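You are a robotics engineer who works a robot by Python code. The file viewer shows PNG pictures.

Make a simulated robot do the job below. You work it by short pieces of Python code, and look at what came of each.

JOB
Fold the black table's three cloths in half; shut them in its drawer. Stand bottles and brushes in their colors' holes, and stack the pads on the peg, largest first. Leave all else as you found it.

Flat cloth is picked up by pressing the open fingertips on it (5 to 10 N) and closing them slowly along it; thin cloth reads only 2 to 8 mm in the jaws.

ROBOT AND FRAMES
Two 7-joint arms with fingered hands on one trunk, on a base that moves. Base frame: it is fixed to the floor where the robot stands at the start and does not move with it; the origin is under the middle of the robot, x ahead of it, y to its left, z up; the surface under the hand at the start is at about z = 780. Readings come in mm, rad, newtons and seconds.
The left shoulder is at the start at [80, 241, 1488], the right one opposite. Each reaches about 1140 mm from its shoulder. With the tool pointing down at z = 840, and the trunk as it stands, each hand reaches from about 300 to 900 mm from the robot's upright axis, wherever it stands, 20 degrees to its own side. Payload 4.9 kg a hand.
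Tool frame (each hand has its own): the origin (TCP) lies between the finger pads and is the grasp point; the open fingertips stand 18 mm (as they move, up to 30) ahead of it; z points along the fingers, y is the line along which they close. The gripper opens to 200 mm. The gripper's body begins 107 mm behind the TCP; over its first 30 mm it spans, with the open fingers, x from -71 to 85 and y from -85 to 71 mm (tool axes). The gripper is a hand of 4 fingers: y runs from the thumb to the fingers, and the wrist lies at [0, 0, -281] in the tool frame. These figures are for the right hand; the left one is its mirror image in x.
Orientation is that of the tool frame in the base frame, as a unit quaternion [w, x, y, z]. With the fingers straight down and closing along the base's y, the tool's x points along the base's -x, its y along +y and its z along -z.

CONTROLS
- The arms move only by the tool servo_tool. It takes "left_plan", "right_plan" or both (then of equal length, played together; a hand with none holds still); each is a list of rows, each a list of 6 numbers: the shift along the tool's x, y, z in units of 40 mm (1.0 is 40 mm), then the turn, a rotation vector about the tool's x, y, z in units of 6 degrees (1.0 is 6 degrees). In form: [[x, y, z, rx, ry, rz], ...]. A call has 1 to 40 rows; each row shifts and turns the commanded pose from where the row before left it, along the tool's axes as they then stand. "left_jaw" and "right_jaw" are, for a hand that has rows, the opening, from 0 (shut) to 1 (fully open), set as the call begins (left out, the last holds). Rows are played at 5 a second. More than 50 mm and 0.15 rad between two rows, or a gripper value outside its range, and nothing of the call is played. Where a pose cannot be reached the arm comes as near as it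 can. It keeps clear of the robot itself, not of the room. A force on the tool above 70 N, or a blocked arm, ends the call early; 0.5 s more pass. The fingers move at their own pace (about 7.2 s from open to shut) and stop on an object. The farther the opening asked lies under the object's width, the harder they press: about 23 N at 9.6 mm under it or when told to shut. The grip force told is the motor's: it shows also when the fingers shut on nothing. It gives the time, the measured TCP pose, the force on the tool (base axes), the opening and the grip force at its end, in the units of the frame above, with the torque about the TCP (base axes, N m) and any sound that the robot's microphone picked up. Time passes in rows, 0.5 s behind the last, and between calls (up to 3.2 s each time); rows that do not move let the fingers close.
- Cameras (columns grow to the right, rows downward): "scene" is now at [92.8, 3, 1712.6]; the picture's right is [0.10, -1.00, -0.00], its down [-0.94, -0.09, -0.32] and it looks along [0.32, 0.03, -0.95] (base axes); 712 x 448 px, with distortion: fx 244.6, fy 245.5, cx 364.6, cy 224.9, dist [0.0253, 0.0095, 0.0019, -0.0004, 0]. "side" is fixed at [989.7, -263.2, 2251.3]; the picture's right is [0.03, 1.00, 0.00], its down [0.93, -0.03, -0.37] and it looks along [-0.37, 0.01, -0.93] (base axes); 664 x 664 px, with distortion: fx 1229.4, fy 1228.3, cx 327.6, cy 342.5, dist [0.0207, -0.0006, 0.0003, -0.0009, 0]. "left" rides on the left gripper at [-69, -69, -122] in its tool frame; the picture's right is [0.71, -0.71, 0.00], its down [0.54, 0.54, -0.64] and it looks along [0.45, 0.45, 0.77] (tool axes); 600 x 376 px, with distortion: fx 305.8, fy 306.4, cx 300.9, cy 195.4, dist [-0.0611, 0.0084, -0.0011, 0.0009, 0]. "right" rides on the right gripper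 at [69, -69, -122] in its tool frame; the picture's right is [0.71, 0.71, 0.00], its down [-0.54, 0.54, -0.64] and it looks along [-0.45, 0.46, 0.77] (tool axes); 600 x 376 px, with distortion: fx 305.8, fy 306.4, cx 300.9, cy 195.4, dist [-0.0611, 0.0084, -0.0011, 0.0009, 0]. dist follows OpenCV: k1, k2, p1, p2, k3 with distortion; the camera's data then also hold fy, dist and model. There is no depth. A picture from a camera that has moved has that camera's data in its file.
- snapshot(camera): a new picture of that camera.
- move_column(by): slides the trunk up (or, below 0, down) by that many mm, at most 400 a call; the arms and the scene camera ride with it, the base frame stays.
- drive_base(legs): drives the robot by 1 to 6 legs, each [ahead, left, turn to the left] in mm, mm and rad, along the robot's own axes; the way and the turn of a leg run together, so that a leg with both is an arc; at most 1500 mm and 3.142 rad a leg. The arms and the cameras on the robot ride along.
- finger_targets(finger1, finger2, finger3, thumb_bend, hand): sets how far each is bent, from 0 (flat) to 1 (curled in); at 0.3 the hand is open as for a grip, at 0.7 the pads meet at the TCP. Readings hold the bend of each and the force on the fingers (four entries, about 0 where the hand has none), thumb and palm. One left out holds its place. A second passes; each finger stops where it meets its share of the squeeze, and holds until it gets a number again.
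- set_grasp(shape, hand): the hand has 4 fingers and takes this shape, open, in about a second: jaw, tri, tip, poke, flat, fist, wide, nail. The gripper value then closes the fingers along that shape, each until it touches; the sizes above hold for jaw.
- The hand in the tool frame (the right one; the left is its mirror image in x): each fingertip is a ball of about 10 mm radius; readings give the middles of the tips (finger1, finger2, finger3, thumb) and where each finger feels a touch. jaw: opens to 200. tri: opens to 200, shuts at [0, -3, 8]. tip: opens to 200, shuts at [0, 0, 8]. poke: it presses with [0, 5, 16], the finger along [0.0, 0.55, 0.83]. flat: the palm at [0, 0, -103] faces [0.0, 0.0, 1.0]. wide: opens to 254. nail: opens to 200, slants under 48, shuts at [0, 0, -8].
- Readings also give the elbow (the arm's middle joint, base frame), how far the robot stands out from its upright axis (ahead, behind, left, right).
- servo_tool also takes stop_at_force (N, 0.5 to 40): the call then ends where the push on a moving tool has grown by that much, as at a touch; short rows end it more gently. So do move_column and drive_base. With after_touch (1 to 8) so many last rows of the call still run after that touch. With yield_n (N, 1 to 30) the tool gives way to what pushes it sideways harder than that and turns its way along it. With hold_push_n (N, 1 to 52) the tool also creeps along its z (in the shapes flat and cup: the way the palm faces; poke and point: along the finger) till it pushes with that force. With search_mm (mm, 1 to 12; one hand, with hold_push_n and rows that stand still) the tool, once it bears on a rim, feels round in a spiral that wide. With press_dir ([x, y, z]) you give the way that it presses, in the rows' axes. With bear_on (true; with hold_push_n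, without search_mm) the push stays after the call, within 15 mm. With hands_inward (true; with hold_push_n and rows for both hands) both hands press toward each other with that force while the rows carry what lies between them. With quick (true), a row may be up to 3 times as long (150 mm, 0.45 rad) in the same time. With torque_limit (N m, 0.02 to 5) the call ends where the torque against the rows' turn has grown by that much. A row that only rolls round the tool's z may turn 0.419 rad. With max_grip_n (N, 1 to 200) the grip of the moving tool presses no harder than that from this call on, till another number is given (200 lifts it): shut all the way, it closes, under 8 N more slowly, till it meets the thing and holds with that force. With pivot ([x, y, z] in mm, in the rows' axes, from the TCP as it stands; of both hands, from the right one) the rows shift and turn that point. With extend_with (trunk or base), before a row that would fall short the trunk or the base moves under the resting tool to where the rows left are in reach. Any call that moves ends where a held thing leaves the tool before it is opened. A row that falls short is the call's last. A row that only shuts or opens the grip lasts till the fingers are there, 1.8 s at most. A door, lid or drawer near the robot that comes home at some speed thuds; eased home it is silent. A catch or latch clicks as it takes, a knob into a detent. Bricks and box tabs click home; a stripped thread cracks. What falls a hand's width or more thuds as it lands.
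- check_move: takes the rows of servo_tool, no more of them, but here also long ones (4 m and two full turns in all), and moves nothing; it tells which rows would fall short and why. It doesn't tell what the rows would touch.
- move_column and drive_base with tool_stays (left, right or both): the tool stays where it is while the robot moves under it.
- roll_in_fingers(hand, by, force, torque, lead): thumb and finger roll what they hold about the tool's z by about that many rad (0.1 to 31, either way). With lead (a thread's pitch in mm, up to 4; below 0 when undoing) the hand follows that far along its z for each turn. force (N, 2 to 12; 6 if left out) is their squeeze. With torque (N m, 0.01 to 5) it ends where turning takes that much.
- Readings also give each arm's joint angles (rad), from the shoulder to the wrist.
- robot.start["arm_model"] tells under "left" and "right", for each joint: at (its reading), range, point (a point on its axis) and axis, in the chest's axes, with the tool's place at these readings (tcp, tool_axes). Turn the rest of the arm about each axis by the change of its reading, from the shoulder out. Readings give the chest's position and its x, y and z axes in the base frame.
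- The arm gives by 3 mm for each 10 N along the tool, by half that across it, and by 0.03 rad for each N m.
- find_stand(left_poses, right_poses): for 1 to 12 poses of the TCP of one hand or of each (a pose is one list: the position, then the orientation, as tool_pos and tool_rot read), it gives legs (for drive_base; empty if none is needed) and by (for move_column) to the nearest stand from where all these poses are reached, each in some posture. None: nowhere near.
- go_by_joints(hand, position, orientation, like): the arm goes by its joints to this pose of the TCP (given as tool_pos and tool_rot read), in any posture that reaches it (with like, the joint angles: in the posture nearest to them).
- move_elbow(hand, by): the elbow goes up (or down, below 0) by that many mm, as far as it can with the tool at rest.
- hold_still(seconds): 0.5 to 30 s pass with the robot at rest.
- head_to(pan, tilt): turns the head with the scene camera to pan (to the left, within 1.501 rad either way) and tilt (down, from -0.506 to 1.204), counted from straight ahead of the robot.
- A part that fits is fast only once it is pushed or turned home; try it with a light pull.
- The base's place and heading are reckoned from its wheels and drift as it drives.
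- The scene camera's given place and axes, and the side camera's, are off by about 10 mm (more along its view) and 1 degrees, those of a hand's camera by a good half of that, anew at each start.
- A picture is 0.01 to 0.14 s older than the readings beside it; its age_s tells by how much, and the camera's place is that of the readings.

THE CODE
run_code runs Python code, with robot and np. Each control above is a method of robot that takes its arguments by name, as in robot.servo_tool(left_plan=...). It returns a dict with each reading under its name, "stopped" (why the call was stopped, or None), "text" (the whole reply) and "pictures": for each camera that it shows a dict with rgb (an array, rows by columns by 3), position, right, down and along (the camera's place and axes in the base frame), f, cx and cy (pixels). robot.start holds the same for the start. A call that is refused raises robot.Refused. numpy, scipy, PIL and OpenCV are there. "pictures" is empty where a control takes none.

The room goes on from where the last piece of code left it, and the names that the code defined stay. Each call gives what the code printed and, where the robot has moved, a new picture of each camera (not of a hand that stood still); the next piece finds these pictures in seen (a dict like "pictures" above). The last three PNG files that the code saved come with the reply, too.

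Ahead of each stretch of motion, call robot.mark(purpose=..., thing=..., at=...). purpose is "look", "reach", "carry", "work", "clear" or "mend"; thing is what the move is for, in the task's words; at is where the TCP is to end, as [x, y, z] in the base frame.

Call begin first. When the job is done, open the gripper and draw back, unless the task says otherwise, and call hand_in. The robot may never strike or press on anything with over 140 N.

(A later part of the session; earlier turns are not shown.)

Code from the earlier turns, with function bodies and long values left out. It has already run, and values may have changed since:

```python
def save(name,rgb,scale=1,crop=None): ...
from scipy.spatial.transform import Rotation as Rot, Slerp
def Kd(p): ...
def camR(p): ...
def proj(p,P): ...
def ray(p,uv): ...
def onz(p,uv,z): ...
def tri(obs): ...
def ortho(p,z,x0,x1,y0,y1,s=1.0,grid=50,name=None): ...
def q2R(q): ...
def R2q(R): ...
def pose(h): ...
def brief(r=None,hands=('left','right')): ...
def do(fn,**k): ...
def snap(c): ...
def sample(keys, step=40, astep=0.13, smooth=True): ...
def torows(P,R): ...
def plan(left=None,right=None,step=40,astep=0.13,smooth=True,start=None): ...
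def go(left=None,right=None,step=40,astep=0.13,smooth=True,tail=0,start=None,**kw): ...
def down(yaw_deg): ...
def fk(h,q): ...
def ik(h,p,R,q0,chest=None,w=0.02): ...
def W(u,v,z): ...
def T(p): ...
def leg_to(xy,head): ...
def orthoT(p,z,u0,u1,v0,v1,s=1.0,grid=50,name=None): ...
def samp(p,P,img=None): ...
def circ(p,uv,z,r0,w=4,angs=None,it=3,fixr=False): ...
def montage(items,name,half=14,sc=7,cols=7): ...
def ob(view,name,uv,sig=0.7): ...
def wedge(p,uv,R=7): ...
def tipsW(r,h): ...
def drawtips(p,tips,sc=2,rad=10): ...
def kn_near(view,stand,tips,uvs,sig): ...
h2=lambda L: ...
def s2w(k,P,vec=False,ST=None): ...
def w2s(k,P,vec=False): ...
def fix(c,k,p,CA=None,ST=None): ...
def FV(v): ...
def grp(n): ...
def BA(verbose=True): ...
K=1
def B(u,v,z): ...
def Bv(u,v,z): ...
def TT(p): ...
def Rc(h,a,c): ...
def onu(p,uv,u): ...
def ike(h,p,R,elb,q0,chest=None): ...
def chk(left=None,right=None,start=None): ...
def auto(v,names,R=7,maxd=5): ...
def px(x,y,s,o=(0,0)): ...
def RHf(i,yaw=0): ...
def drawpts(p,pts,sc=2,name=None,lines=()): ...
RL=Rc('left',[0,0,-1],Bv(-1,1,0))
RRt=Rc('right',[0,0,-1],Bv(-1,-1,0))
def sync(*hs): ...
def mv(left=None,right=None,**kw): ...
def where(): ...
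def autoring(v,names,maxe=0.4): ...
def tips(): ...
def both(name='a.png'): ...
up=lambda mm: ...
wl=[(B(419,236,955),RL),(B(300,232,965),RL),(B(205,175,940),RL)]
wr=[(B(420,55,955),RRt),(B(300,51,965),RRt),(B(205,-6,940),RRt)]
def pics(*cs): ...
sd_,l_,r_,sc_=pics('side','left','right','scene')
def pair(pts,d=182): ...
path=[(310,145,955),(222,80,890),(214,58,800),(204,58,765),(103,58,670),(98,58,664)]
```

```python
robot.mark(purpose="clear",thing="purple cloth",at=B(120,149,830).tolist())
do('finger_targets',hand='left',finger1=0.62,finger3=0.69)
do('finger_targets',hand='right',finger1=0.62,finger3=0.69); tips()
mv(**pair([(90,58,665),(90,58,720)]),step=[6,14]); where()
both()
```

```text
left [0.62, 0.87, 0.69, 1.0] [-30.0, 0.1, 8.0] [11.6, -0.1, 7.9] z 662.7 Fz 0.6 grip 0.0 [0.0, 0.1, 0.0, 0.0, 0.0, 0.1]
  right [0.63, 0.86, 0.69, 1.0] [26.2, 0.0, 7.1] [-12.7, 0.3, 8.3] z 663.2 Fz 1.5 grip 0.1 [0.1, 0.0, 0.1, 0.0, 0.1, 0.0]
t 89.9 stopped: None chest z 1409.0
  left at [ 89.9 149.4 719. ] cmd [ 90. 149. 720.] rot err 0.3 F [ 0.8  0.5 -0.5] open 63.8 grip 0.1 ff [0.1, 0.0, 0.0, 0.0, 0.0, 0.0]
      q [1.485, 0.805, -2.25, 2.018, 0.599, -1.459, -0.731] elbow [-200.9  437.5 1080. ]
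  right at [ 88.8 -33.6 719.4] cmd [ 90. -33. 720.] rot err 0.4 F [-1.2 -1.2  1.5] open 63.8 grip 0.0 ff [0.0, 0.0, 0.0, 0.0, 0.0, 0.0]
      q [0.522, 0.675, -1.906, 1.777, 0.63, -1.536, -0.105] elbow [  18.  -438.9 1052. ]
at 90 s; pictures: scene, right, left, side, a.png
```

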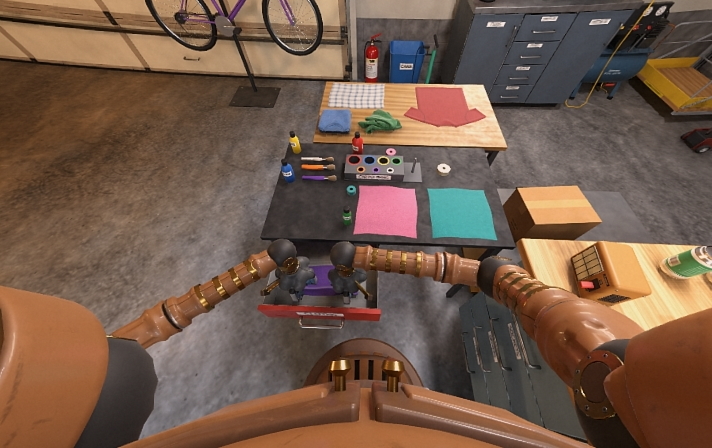

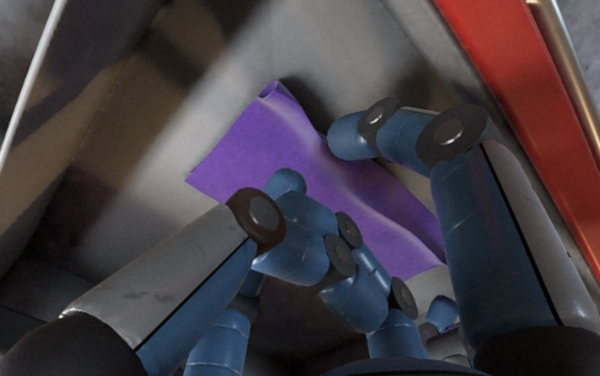

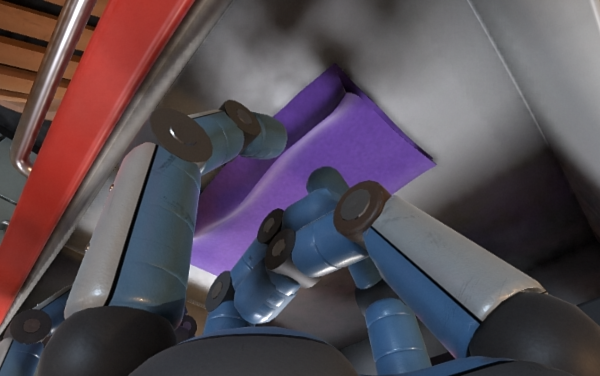

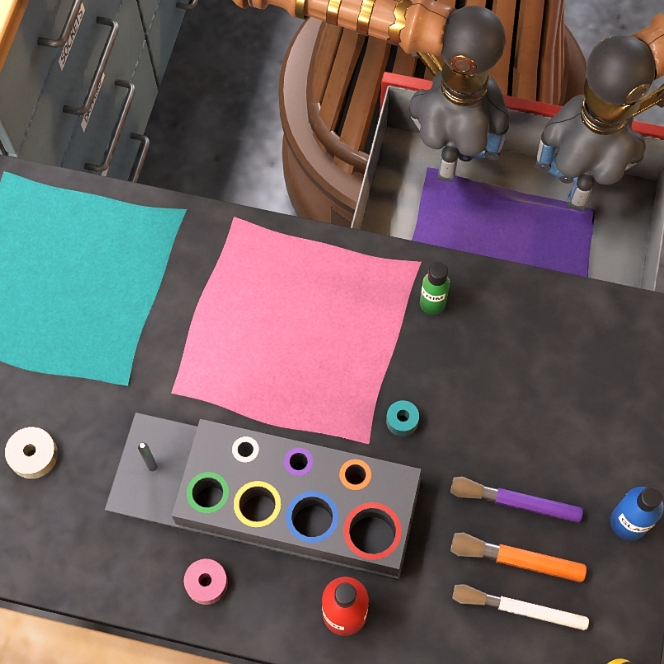

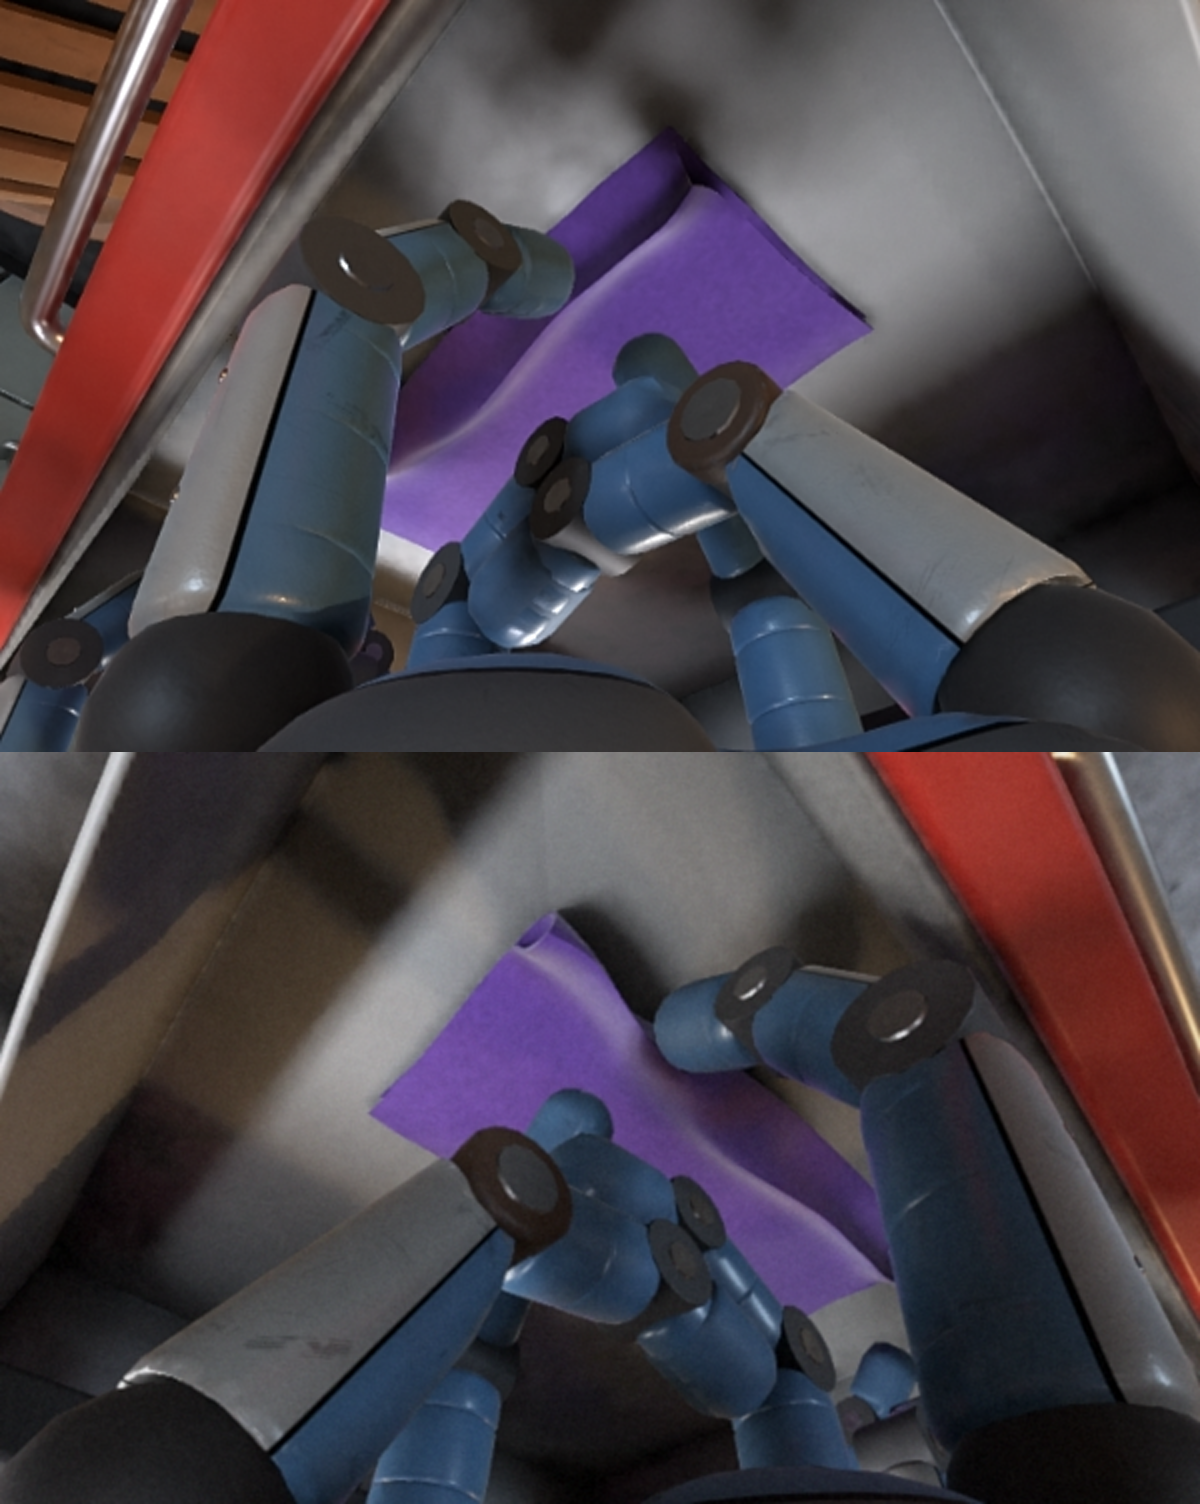

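```python
def yawed(R,deg): return Rot.from_euler('z',deg,degrees=True)*R
robot.mark(purpose="reach",thing="pink cloth",at=B(423,-87,800).tolist())
RLp,RRp=yawed(RL,-2.5),yawed(RRt,-2.5)
wl=[(B(100,145,830),RL),(B(240,-10,945),RLp),(B(415,-87,935),RLp),(B(423,-87,860),RLp)]
wr=[(B(100,-37,830),RRt),(B(235,-192,945),RRp),(B(408,-270,935),RRp),(B(415.3,-270,860),RRp)]
print(chk(left=wl+[(B(423,-87,798),RLp)],right=wr+[(B(415,-270,798),RRp)]).split('\n')[0])
do('finger_targets',hand='left',finger1=0.59,finger3=0.59)
do('finger_targets',hand='right',finger1=0.59,finger3=0.59)
mv(left=wl,right=wr,step=[30,38,35,22]); where()
sd_,l_,r_,sc_=pics('side','left','right','scene')
save('a.png',sd_['rgb'],4,(340,50,664,310))
orthoT(sc_,645,-30,400,-180,320,2,name='b.png');
```

```text
every row is in reach
t 97.8 stopped: None chest z 1408.9
  left at [422.5 -87.5 858.7] cmd [423. -87. 860.] rot err 0.2 F [ 0.4 -0.3  0.5] open 66.7 grip 0.1 ff [0.0, 0.1, 0.0, 0.0, 0.0, 0.1]
      q [0.278, 1.054, -1.449, 1.227, 1.038, -1.499, -0.71] elbow [ 135.7  213.9 1192. ]
  right at [ 414.7 -270.7  860.1] cmd [ 415.3 -270.   860. ] rot err 0.3 F [-1.9 -2.   0.1] open 66.7 grip 0.0 ff [0.0, 0.0, 0.0, 0.0, 0.0, 0.1]
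      q [0.663, 1.031, -1.532, 1.438, 1.028, -1.534, -0.721] elbow [  96.8 -540.6 1181. ]
at 98 s; pictures: scene, right, left, side, a.png, b.png
```

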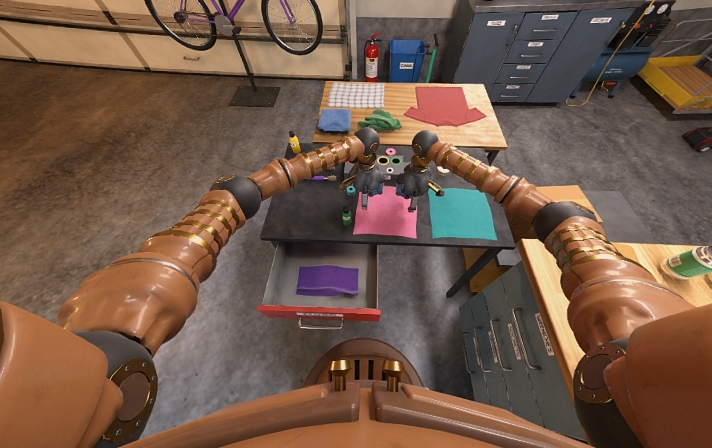

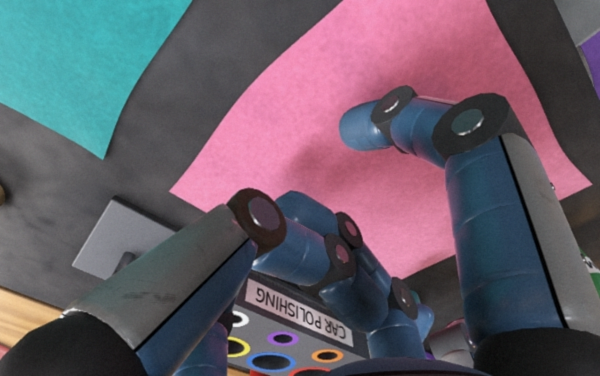

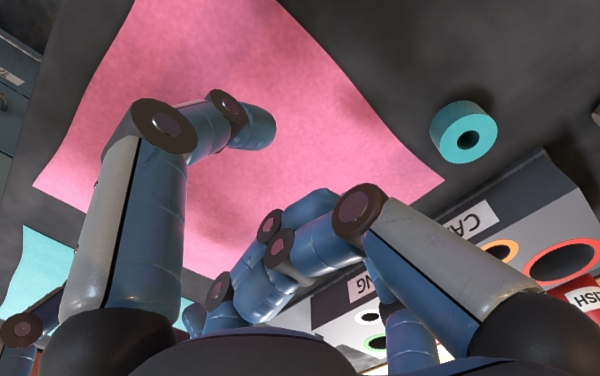

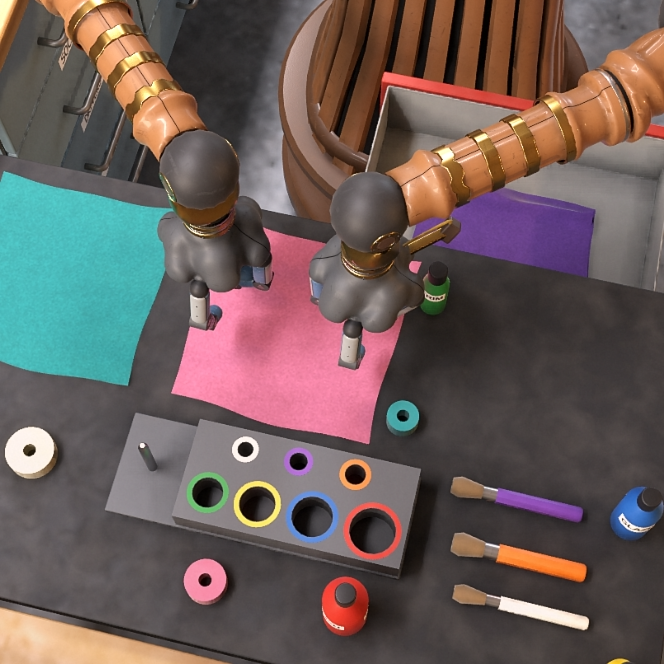

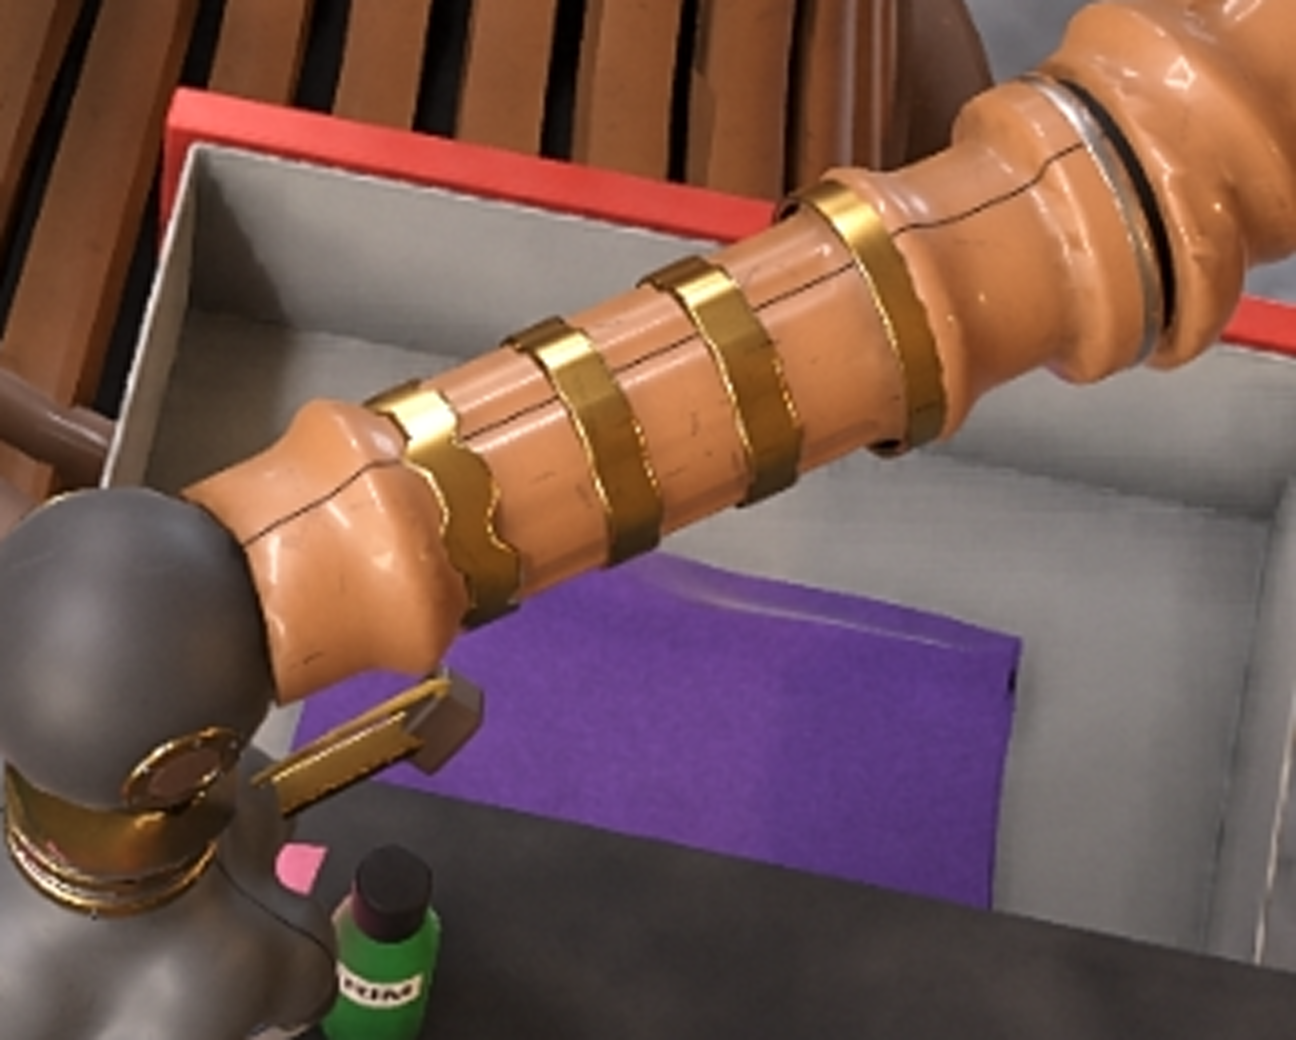

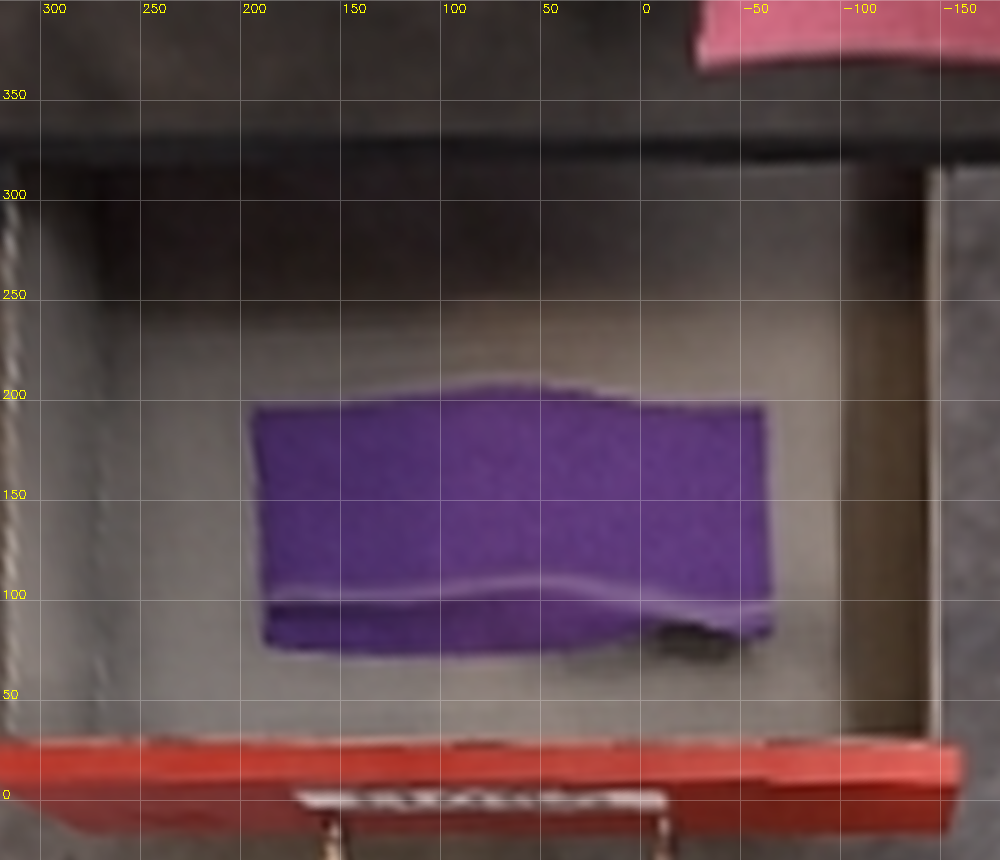

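```python
P6={'left':snap('left'),'right':snap('right')}
mv(left=[(B(423,-87,803),RLp)],right=[(B(415.3,-270,803),RRp)],step=15)
r=do('servo_tool',left_plan=[[0]*6]*7,right_plan=[[0]*6]*7,hold_push_n=6); where(); print(r['left_mean force'],r['right_mean force'])
robot.mark(purpose="work",thing="pink cloth",at=B(423,-87,800).tolist())
do('finger_targets',hand='left',finger1=0.655,finger3=0.655); tips()
do('finger_targets',hand='right',finger1=0.655,finger3=0.655); tips()
do('servo_tool',left_plan=[up(0.7)]*3,right_plan=[up(0.7)]*3); tips()
both()
```

```text
t 101.2 stopped: None chest z 1409.8
  left at [423.1 -87.3 799.8] cmd [423. -87. 803.] rot err 0.2 F [-0.4  0.4  6.7] open 66.7 grip 0.1 ff [0.0, 0.0, 0.1, 0.1, 0.0, 0.0]
      q [0.236, 0.997, -1.454, 1.103, 1.0, -1.408, -0.766] elbow [ 125.5  194.5 1171. ]
  right at [ 414.1 -271.   799.5] cmd [ 415.3 -270.   803. ] rot err 0.4 F [-0.8 -3.3  6.5] open 66.7 grip 1.2 ff [0.0, 0.0, 2.2, 0.0, 0.0, 0.0]
      q [0.635, 0.979, -1.567, 1.326, 0.99, -1.438, -0.764] elbow [  91.4 -524.4 1161. ]
  ! right_touch: [-, -, [-34.3, -1.2, 20.0], -]
[0.23, 0.76, 5.08] [-1.11, -2.49, 3.34]
  left [0.65, 0.87, 0.61, 1.0] [-21.6, -0.1, 8.0] [31.0, -0.9, 10.8] z 802.1 Fz 8.3 grip 0.0 [0.0, 0.0, 0.0, 0.0, 0.1, 0.1]
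  right [0.59, 0.86, 0.59, 1.0] [37.0, 0.9, 7.0] [-39.1, -0.5, 8.5] z 799.1 Fz 6.2 grip 0.5 [0.1, 0.0, 0.5, 0.1, 0.0, 0.0]
  left [0.65, 0.86, 0.63, 1.0] [-21.6, -0.1, 8.0] [27.2, 0.0, 9.6] z 800.9 Fz 7.4 grip 0.0 [0.0, 0.0, 0.0, 0.0, 0.0, 0.0]
  right [0.64, 0.87, 0.62, 1.0] [24.2, 0.2, 7.8] [-27.0, 0.3, 11.3] z 801.6 Fz 10.9 grip 4.6 [0.1, 0.0, 8.8, 0.0, 0.0, 0.1]
  left [0.65, 0.86, 0.64, 1.0] [-21.6, -0.1, 8.0] [23.8, 0.3, 9.8] z 800.8 Fz 3.4 grip 0.1 [0.0, 0.1, 0.1, 0.0, 0.0, 0.1]
  right [0.65, 0.86, 0.62, 1.0] [23.1, 0.0, 8.1] [-27.2, 0.9, 11.2] z 802.0 Fz 5.7 grip 2.0 [0.0, 0.0, 4.0, 0.0, 0.0, 0.0]
at 105 s; pictures: scene, right, left, side, a.png
```

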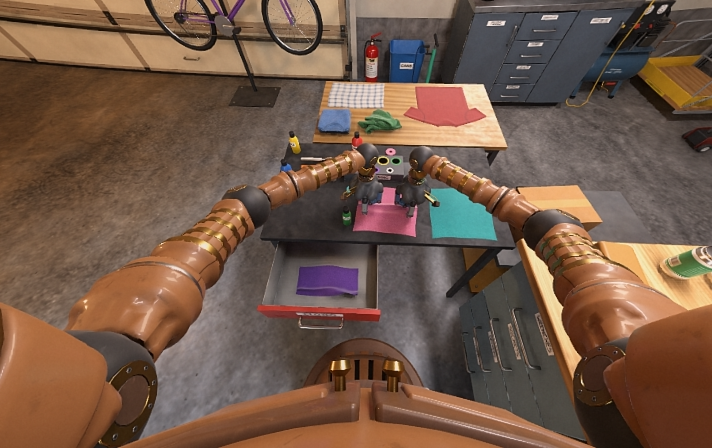

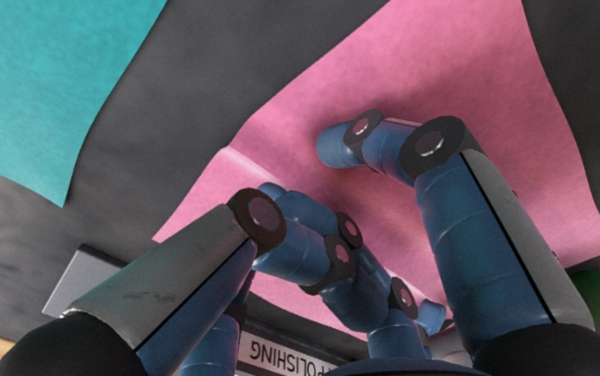

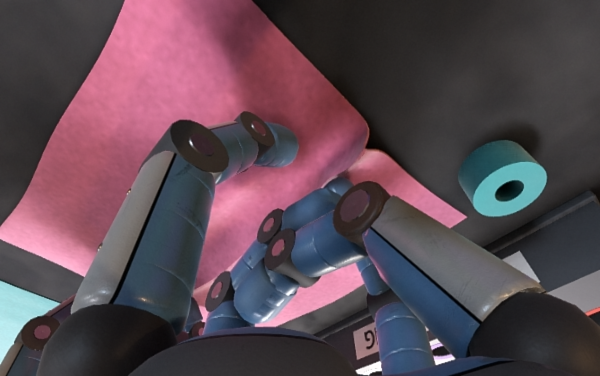

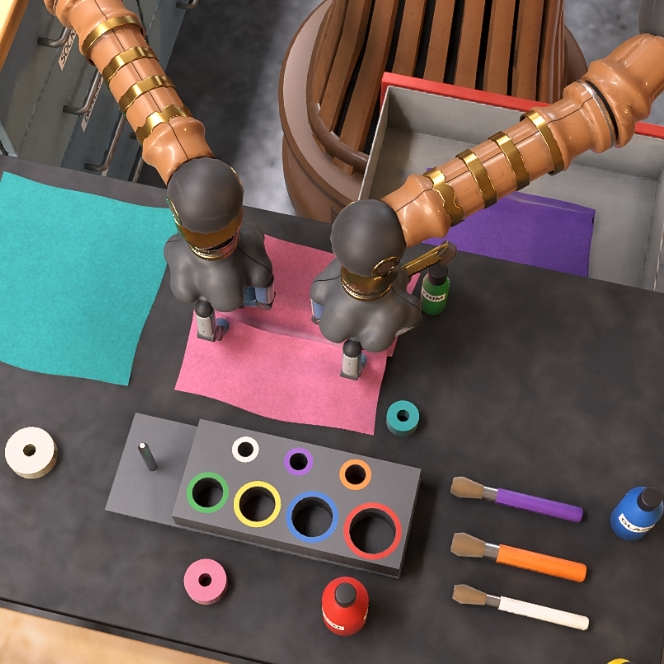

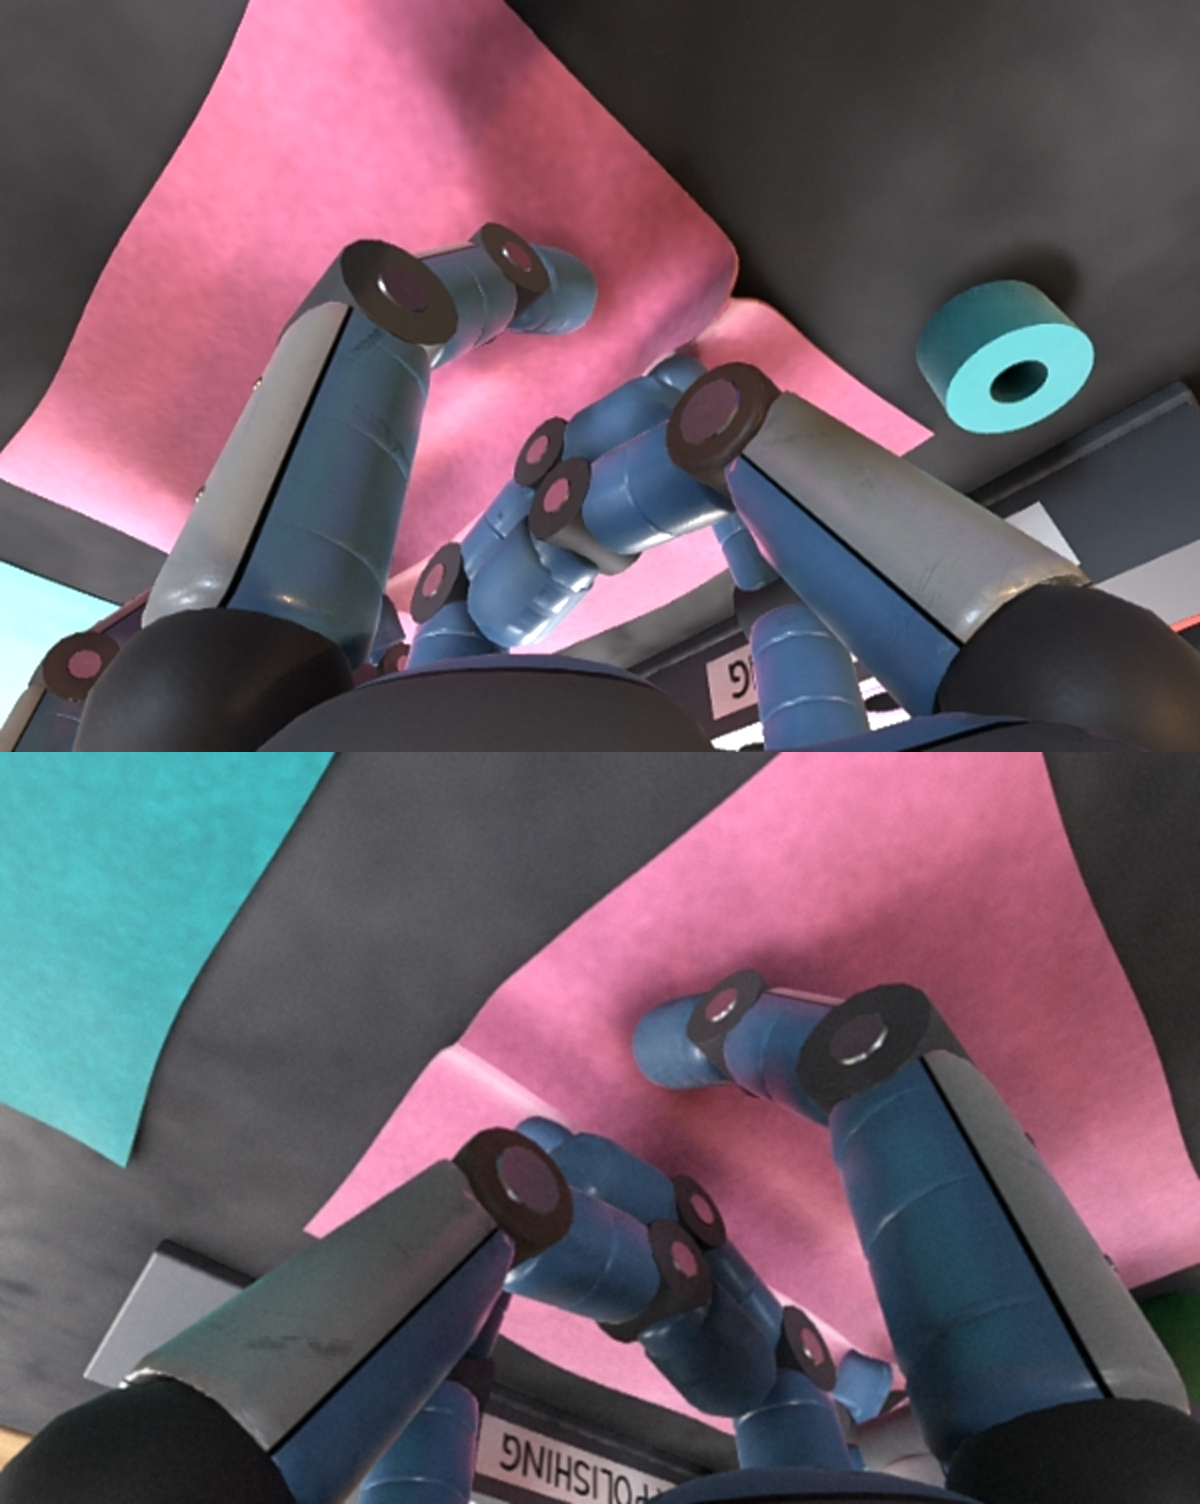

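```python
do('servo_tool',left_plan=[[0]*6]*2,right_plan=[up(0.5)]*2); tips()
do('finger_targets',hand='left',finger1=0.68,finger3=0.68); tips()
do('finger_targets',hand='right',finger1=0.68,finger3=0.68); tips()
both()
```

```text
left [0.65, 0.87, 0.64, 1.0] [-21.6, -0.1, 8.0] [23.8, 0.3, 9.8] z 800.8 Fz 3.4 grip 0.0 [0.0, 0.0, 0.1, 0.0, 0.1, 0.0]
  right [0.65, 0.86, 0.63, 1.0] [23.1, 0.0, 8.1] [-25.4, 0.4, 10.6] z 801.9 Fz 5.4 grip 1.0 [0.0, 0.0, 3.6, 0.1, 0.0, 0.1]
  left [0.67, 0.87, 0.67, 1.0] [-15.8, -0.6, 9.8] [17.4, -0.2, 9.4] z 801.3 Fz 4.8 grip 0.1 [0.0, 0.0, 0.0, 0.0, 0.0, 0.0]
  right [0.65, 0.87, 0.63, 1.0] [23.1, 0.0, 8.1] [-25.1, 0.7, 9.4] z 801.7 Fz 5.2 grip 1.8 [0.1, 0.0, 3.3, 0.0, 0.0, 0.0]
  left [0.68, 0.86, 0.67, 1.0] [-15.8, -0.6, 9.8] [17.4, -0.2, 9.4] z 801.2 Fz 4.8 grip 0.1 [0.1, 0.0, 0.0, 0.0, 0.0, 0.0]
  right [0.68, 0.86, 0.63, 1.0] [15.1, -0.1, 8.1] [-24.4, 0.2, 12.2] z 802.8 Fz 6.7 grip 2.8 [0.1, 0.1, 5.3, 0.1, 0.0, 0.0]
at 109 s; pictures: scene, side, a.png
```

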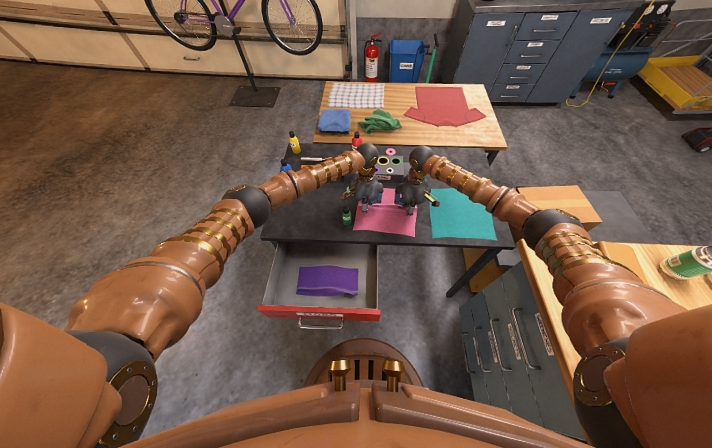

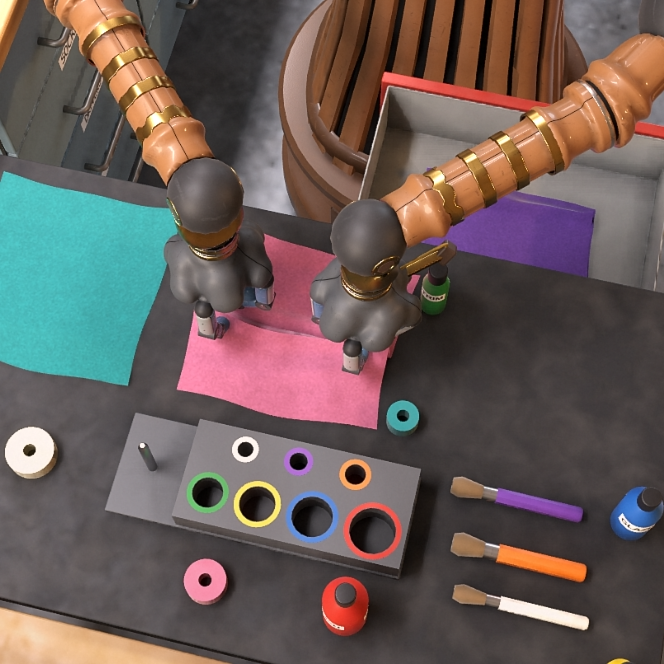

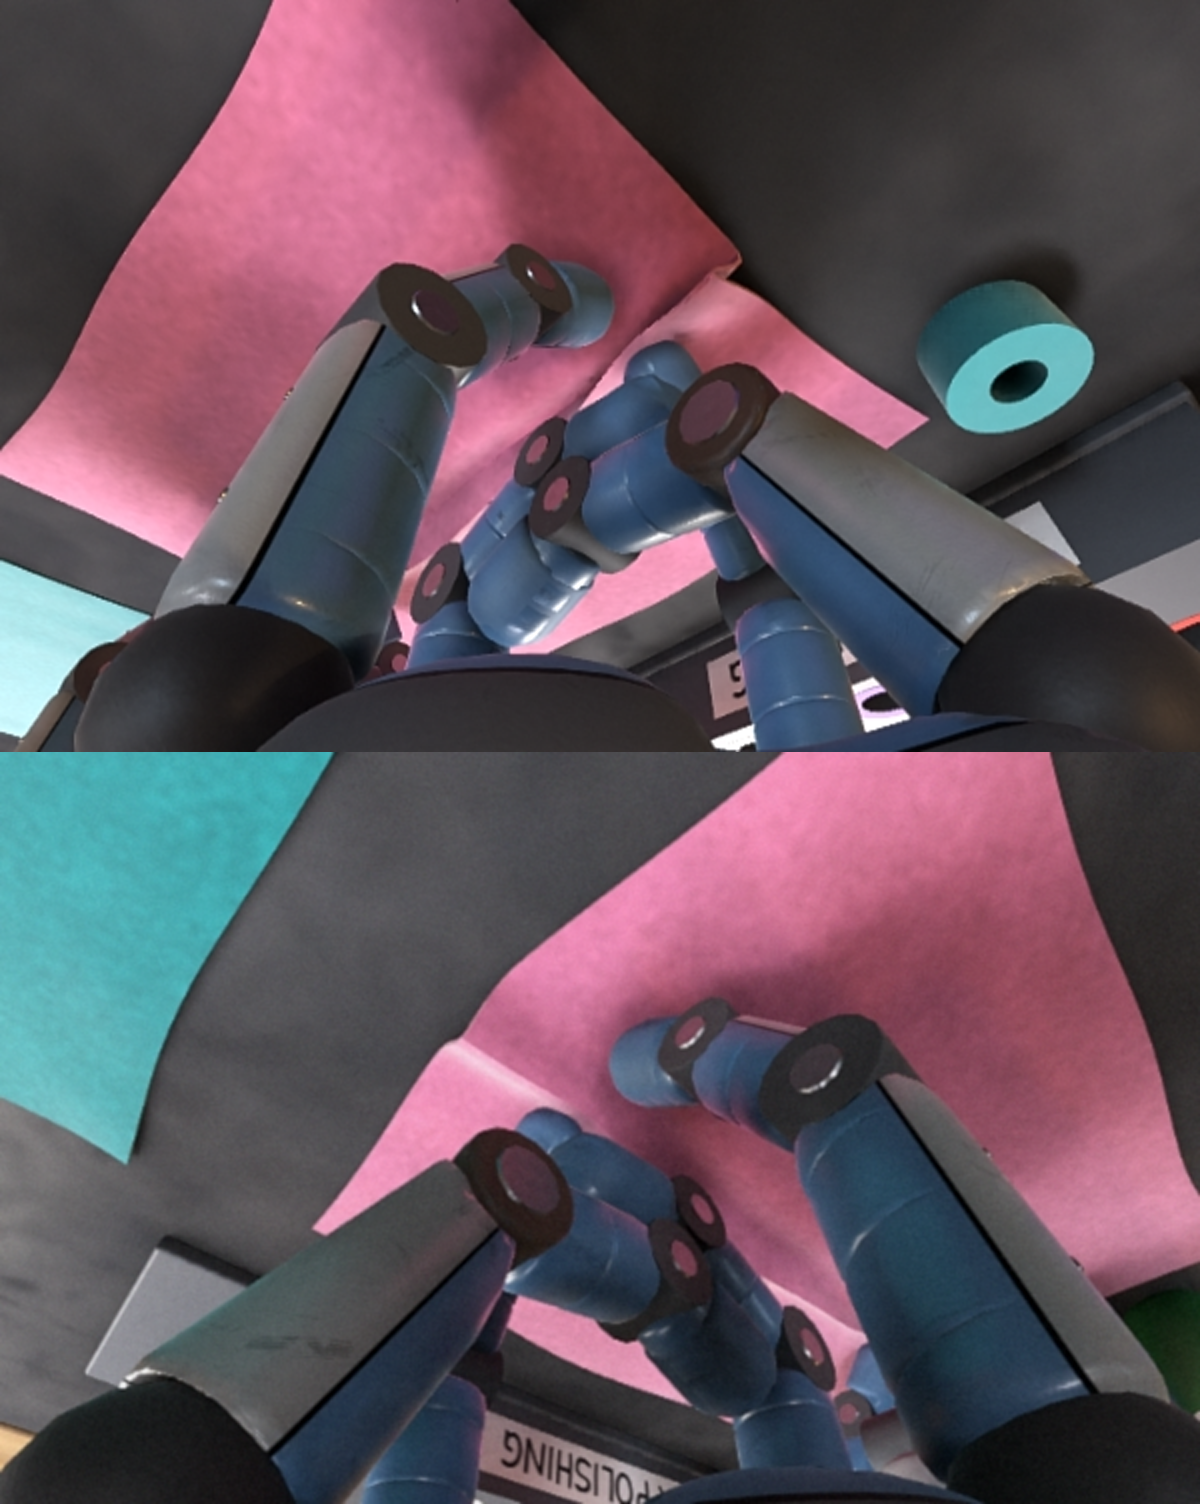

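```python
robot.mark(purpose="mend",thing="pink cloth",at=B(415,-270,800).tolist())
do('finger_targets',hand='right',finger1=0.62); tips()
do('servo_tool',right_plan=[up(1.0)]*2+[[0]*6]); tips()
do('servo_tool',right_plan=[up(-1.4)]*2+[[0]*6]); tips()
both()
```

```text
left [0.68, 0.87, 0.67, 1.0] [-15.8, -0.6, 9.8] [17.4, -0.2, 9.4] z 801.2 Fz 4.8 grip 0.0 [0.0, 0.0, 0.0, 0.1, 0.1, 0.0]
  right [0.62, 0.87, 0.63, 1.0] [29.9, 0.3, 8.5] [-24.4, 0.2, 12.2] z 802.8 Fz 6.7 grip 2.9 [0.0, 0.0, 5.3, 0.0, 0.0, 0.1]
  left [0.68, 0.86, 0.67, 1.0] [-15.8, -0.6, 9.8] [17.4, -0.2, 9.4] z 801.2 Fz 4.8 grip 0.1 [0.1, 0.0, 0.1, 0.0, 0.0, 0.1]
  right [0.62, 0.87, 0.65, 1.0] [29.9, 0.3, 8.5] [-18.3, -0.5, 9.9] z 802.8 Fz 1.3 grip 0.0 [0.0, 0.1, 0.0, 0.1, 0.0, 0.0]
  left [0.68, 0.86, 0.67, 1.0] [-15.7, -0.3, 8.9] [17.4, -0.2, 9.4] z 801.2 Fz 4.7 grip 0.0 [0.0, 0.1, 0.1, 0.0, 0.1, 0.0]
  right [0.62, 0.86, 0.67, 1.0] [29.9, 0.3, 8.5] [-16.1, -0.4, 10.2] z 801.3 Fz 4.4 grip 0.1 [0.1, 0.0, 0.1, 0.0, 0.0, 0.1]
at 112 s; pictures: scene, right, side, a.png
```

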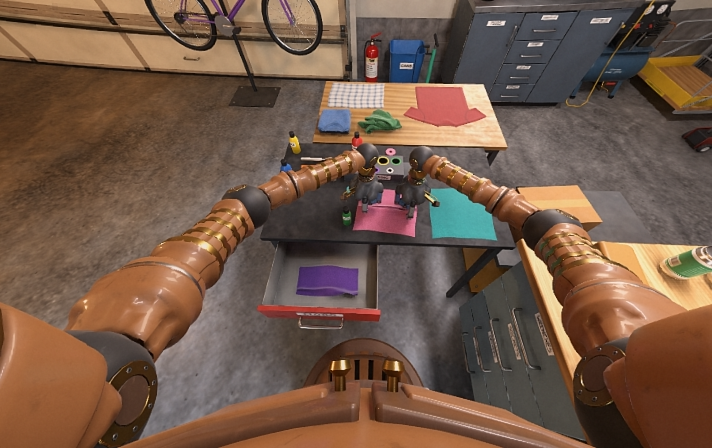

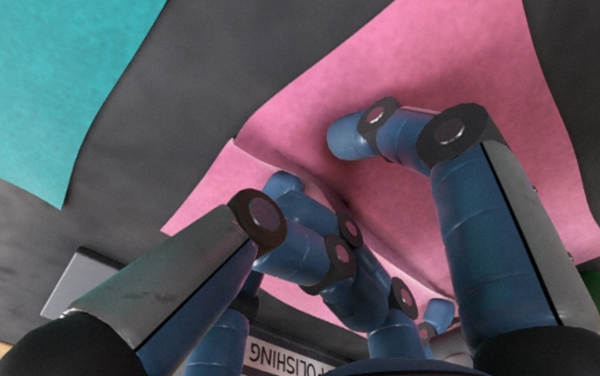

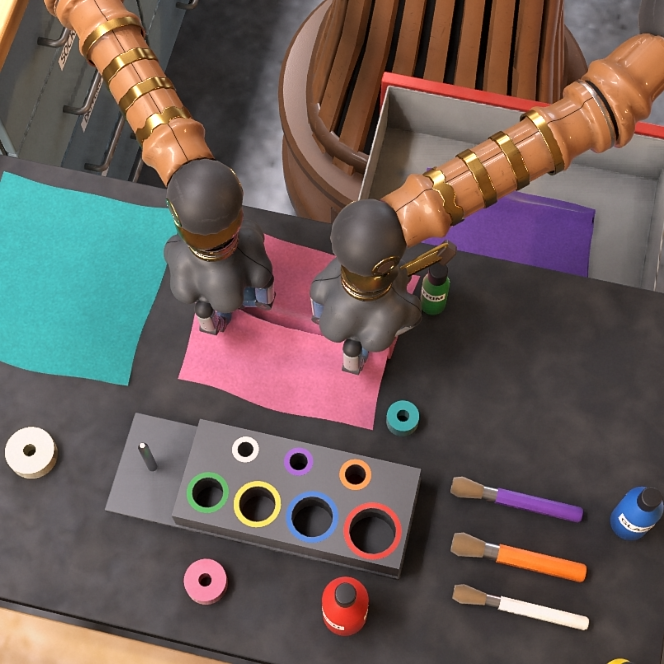

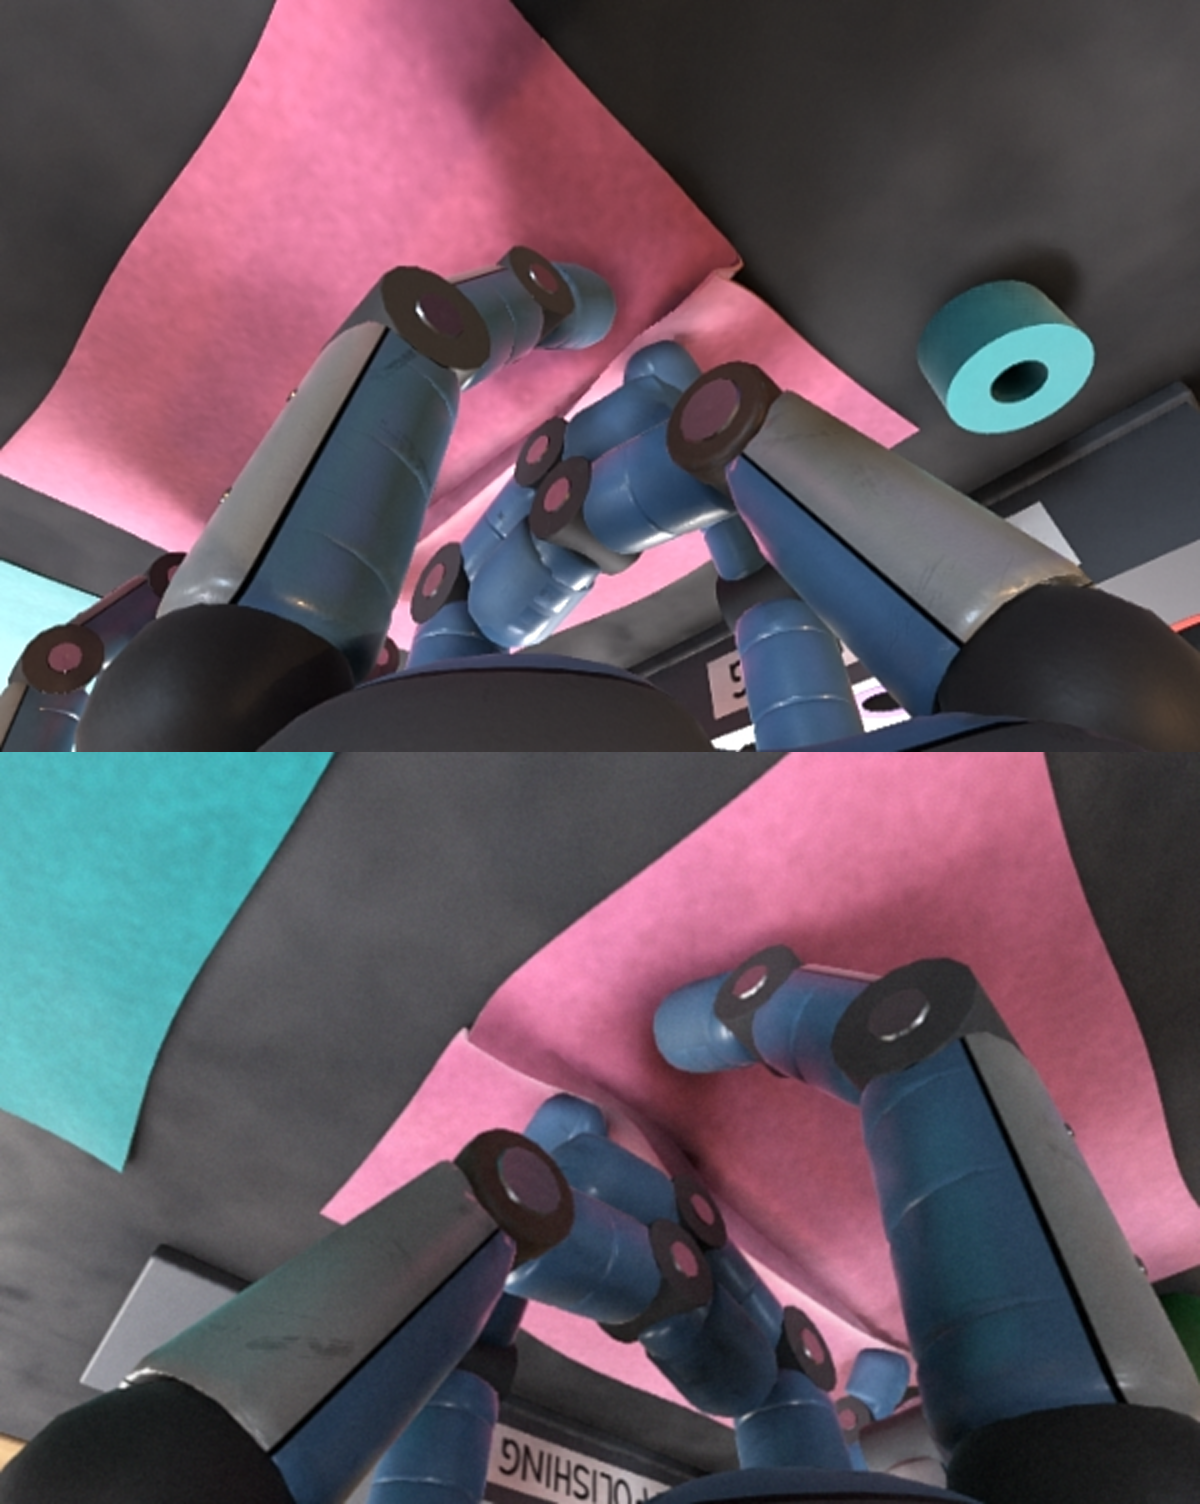

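```python
robot.mark(purpose="work",thing="pink cloth",at=B(415,-270,835).tolist())
do('finger_targets',hand='right',finger1=0.68,finger3=0.668); tips()
save('b.png',snap('right')['rgb'],4,(180,80,440,280))
```

```text
left [0.68, 0.87, 0.67, 1.0] [-15.7, -0.3, 8.9] [15.7, 0.1, 8.1] z 801.1 Fz 4.7 grip 0.1 [0.0, 0.0, 0.0, 0.1, 0.0, 0.1]
  right [0.67, 0.86, 0.66, 1.0] [16.8, 0.4, 8.9] [-20.1, 0.0, 8.3] z 800.4 Fz 2.3 grip 0.1 [0.1, 0.1, 0.1, 0.0, 0.0, 0.0]
at 114 s; pictures: scene, right, side, b.png
```

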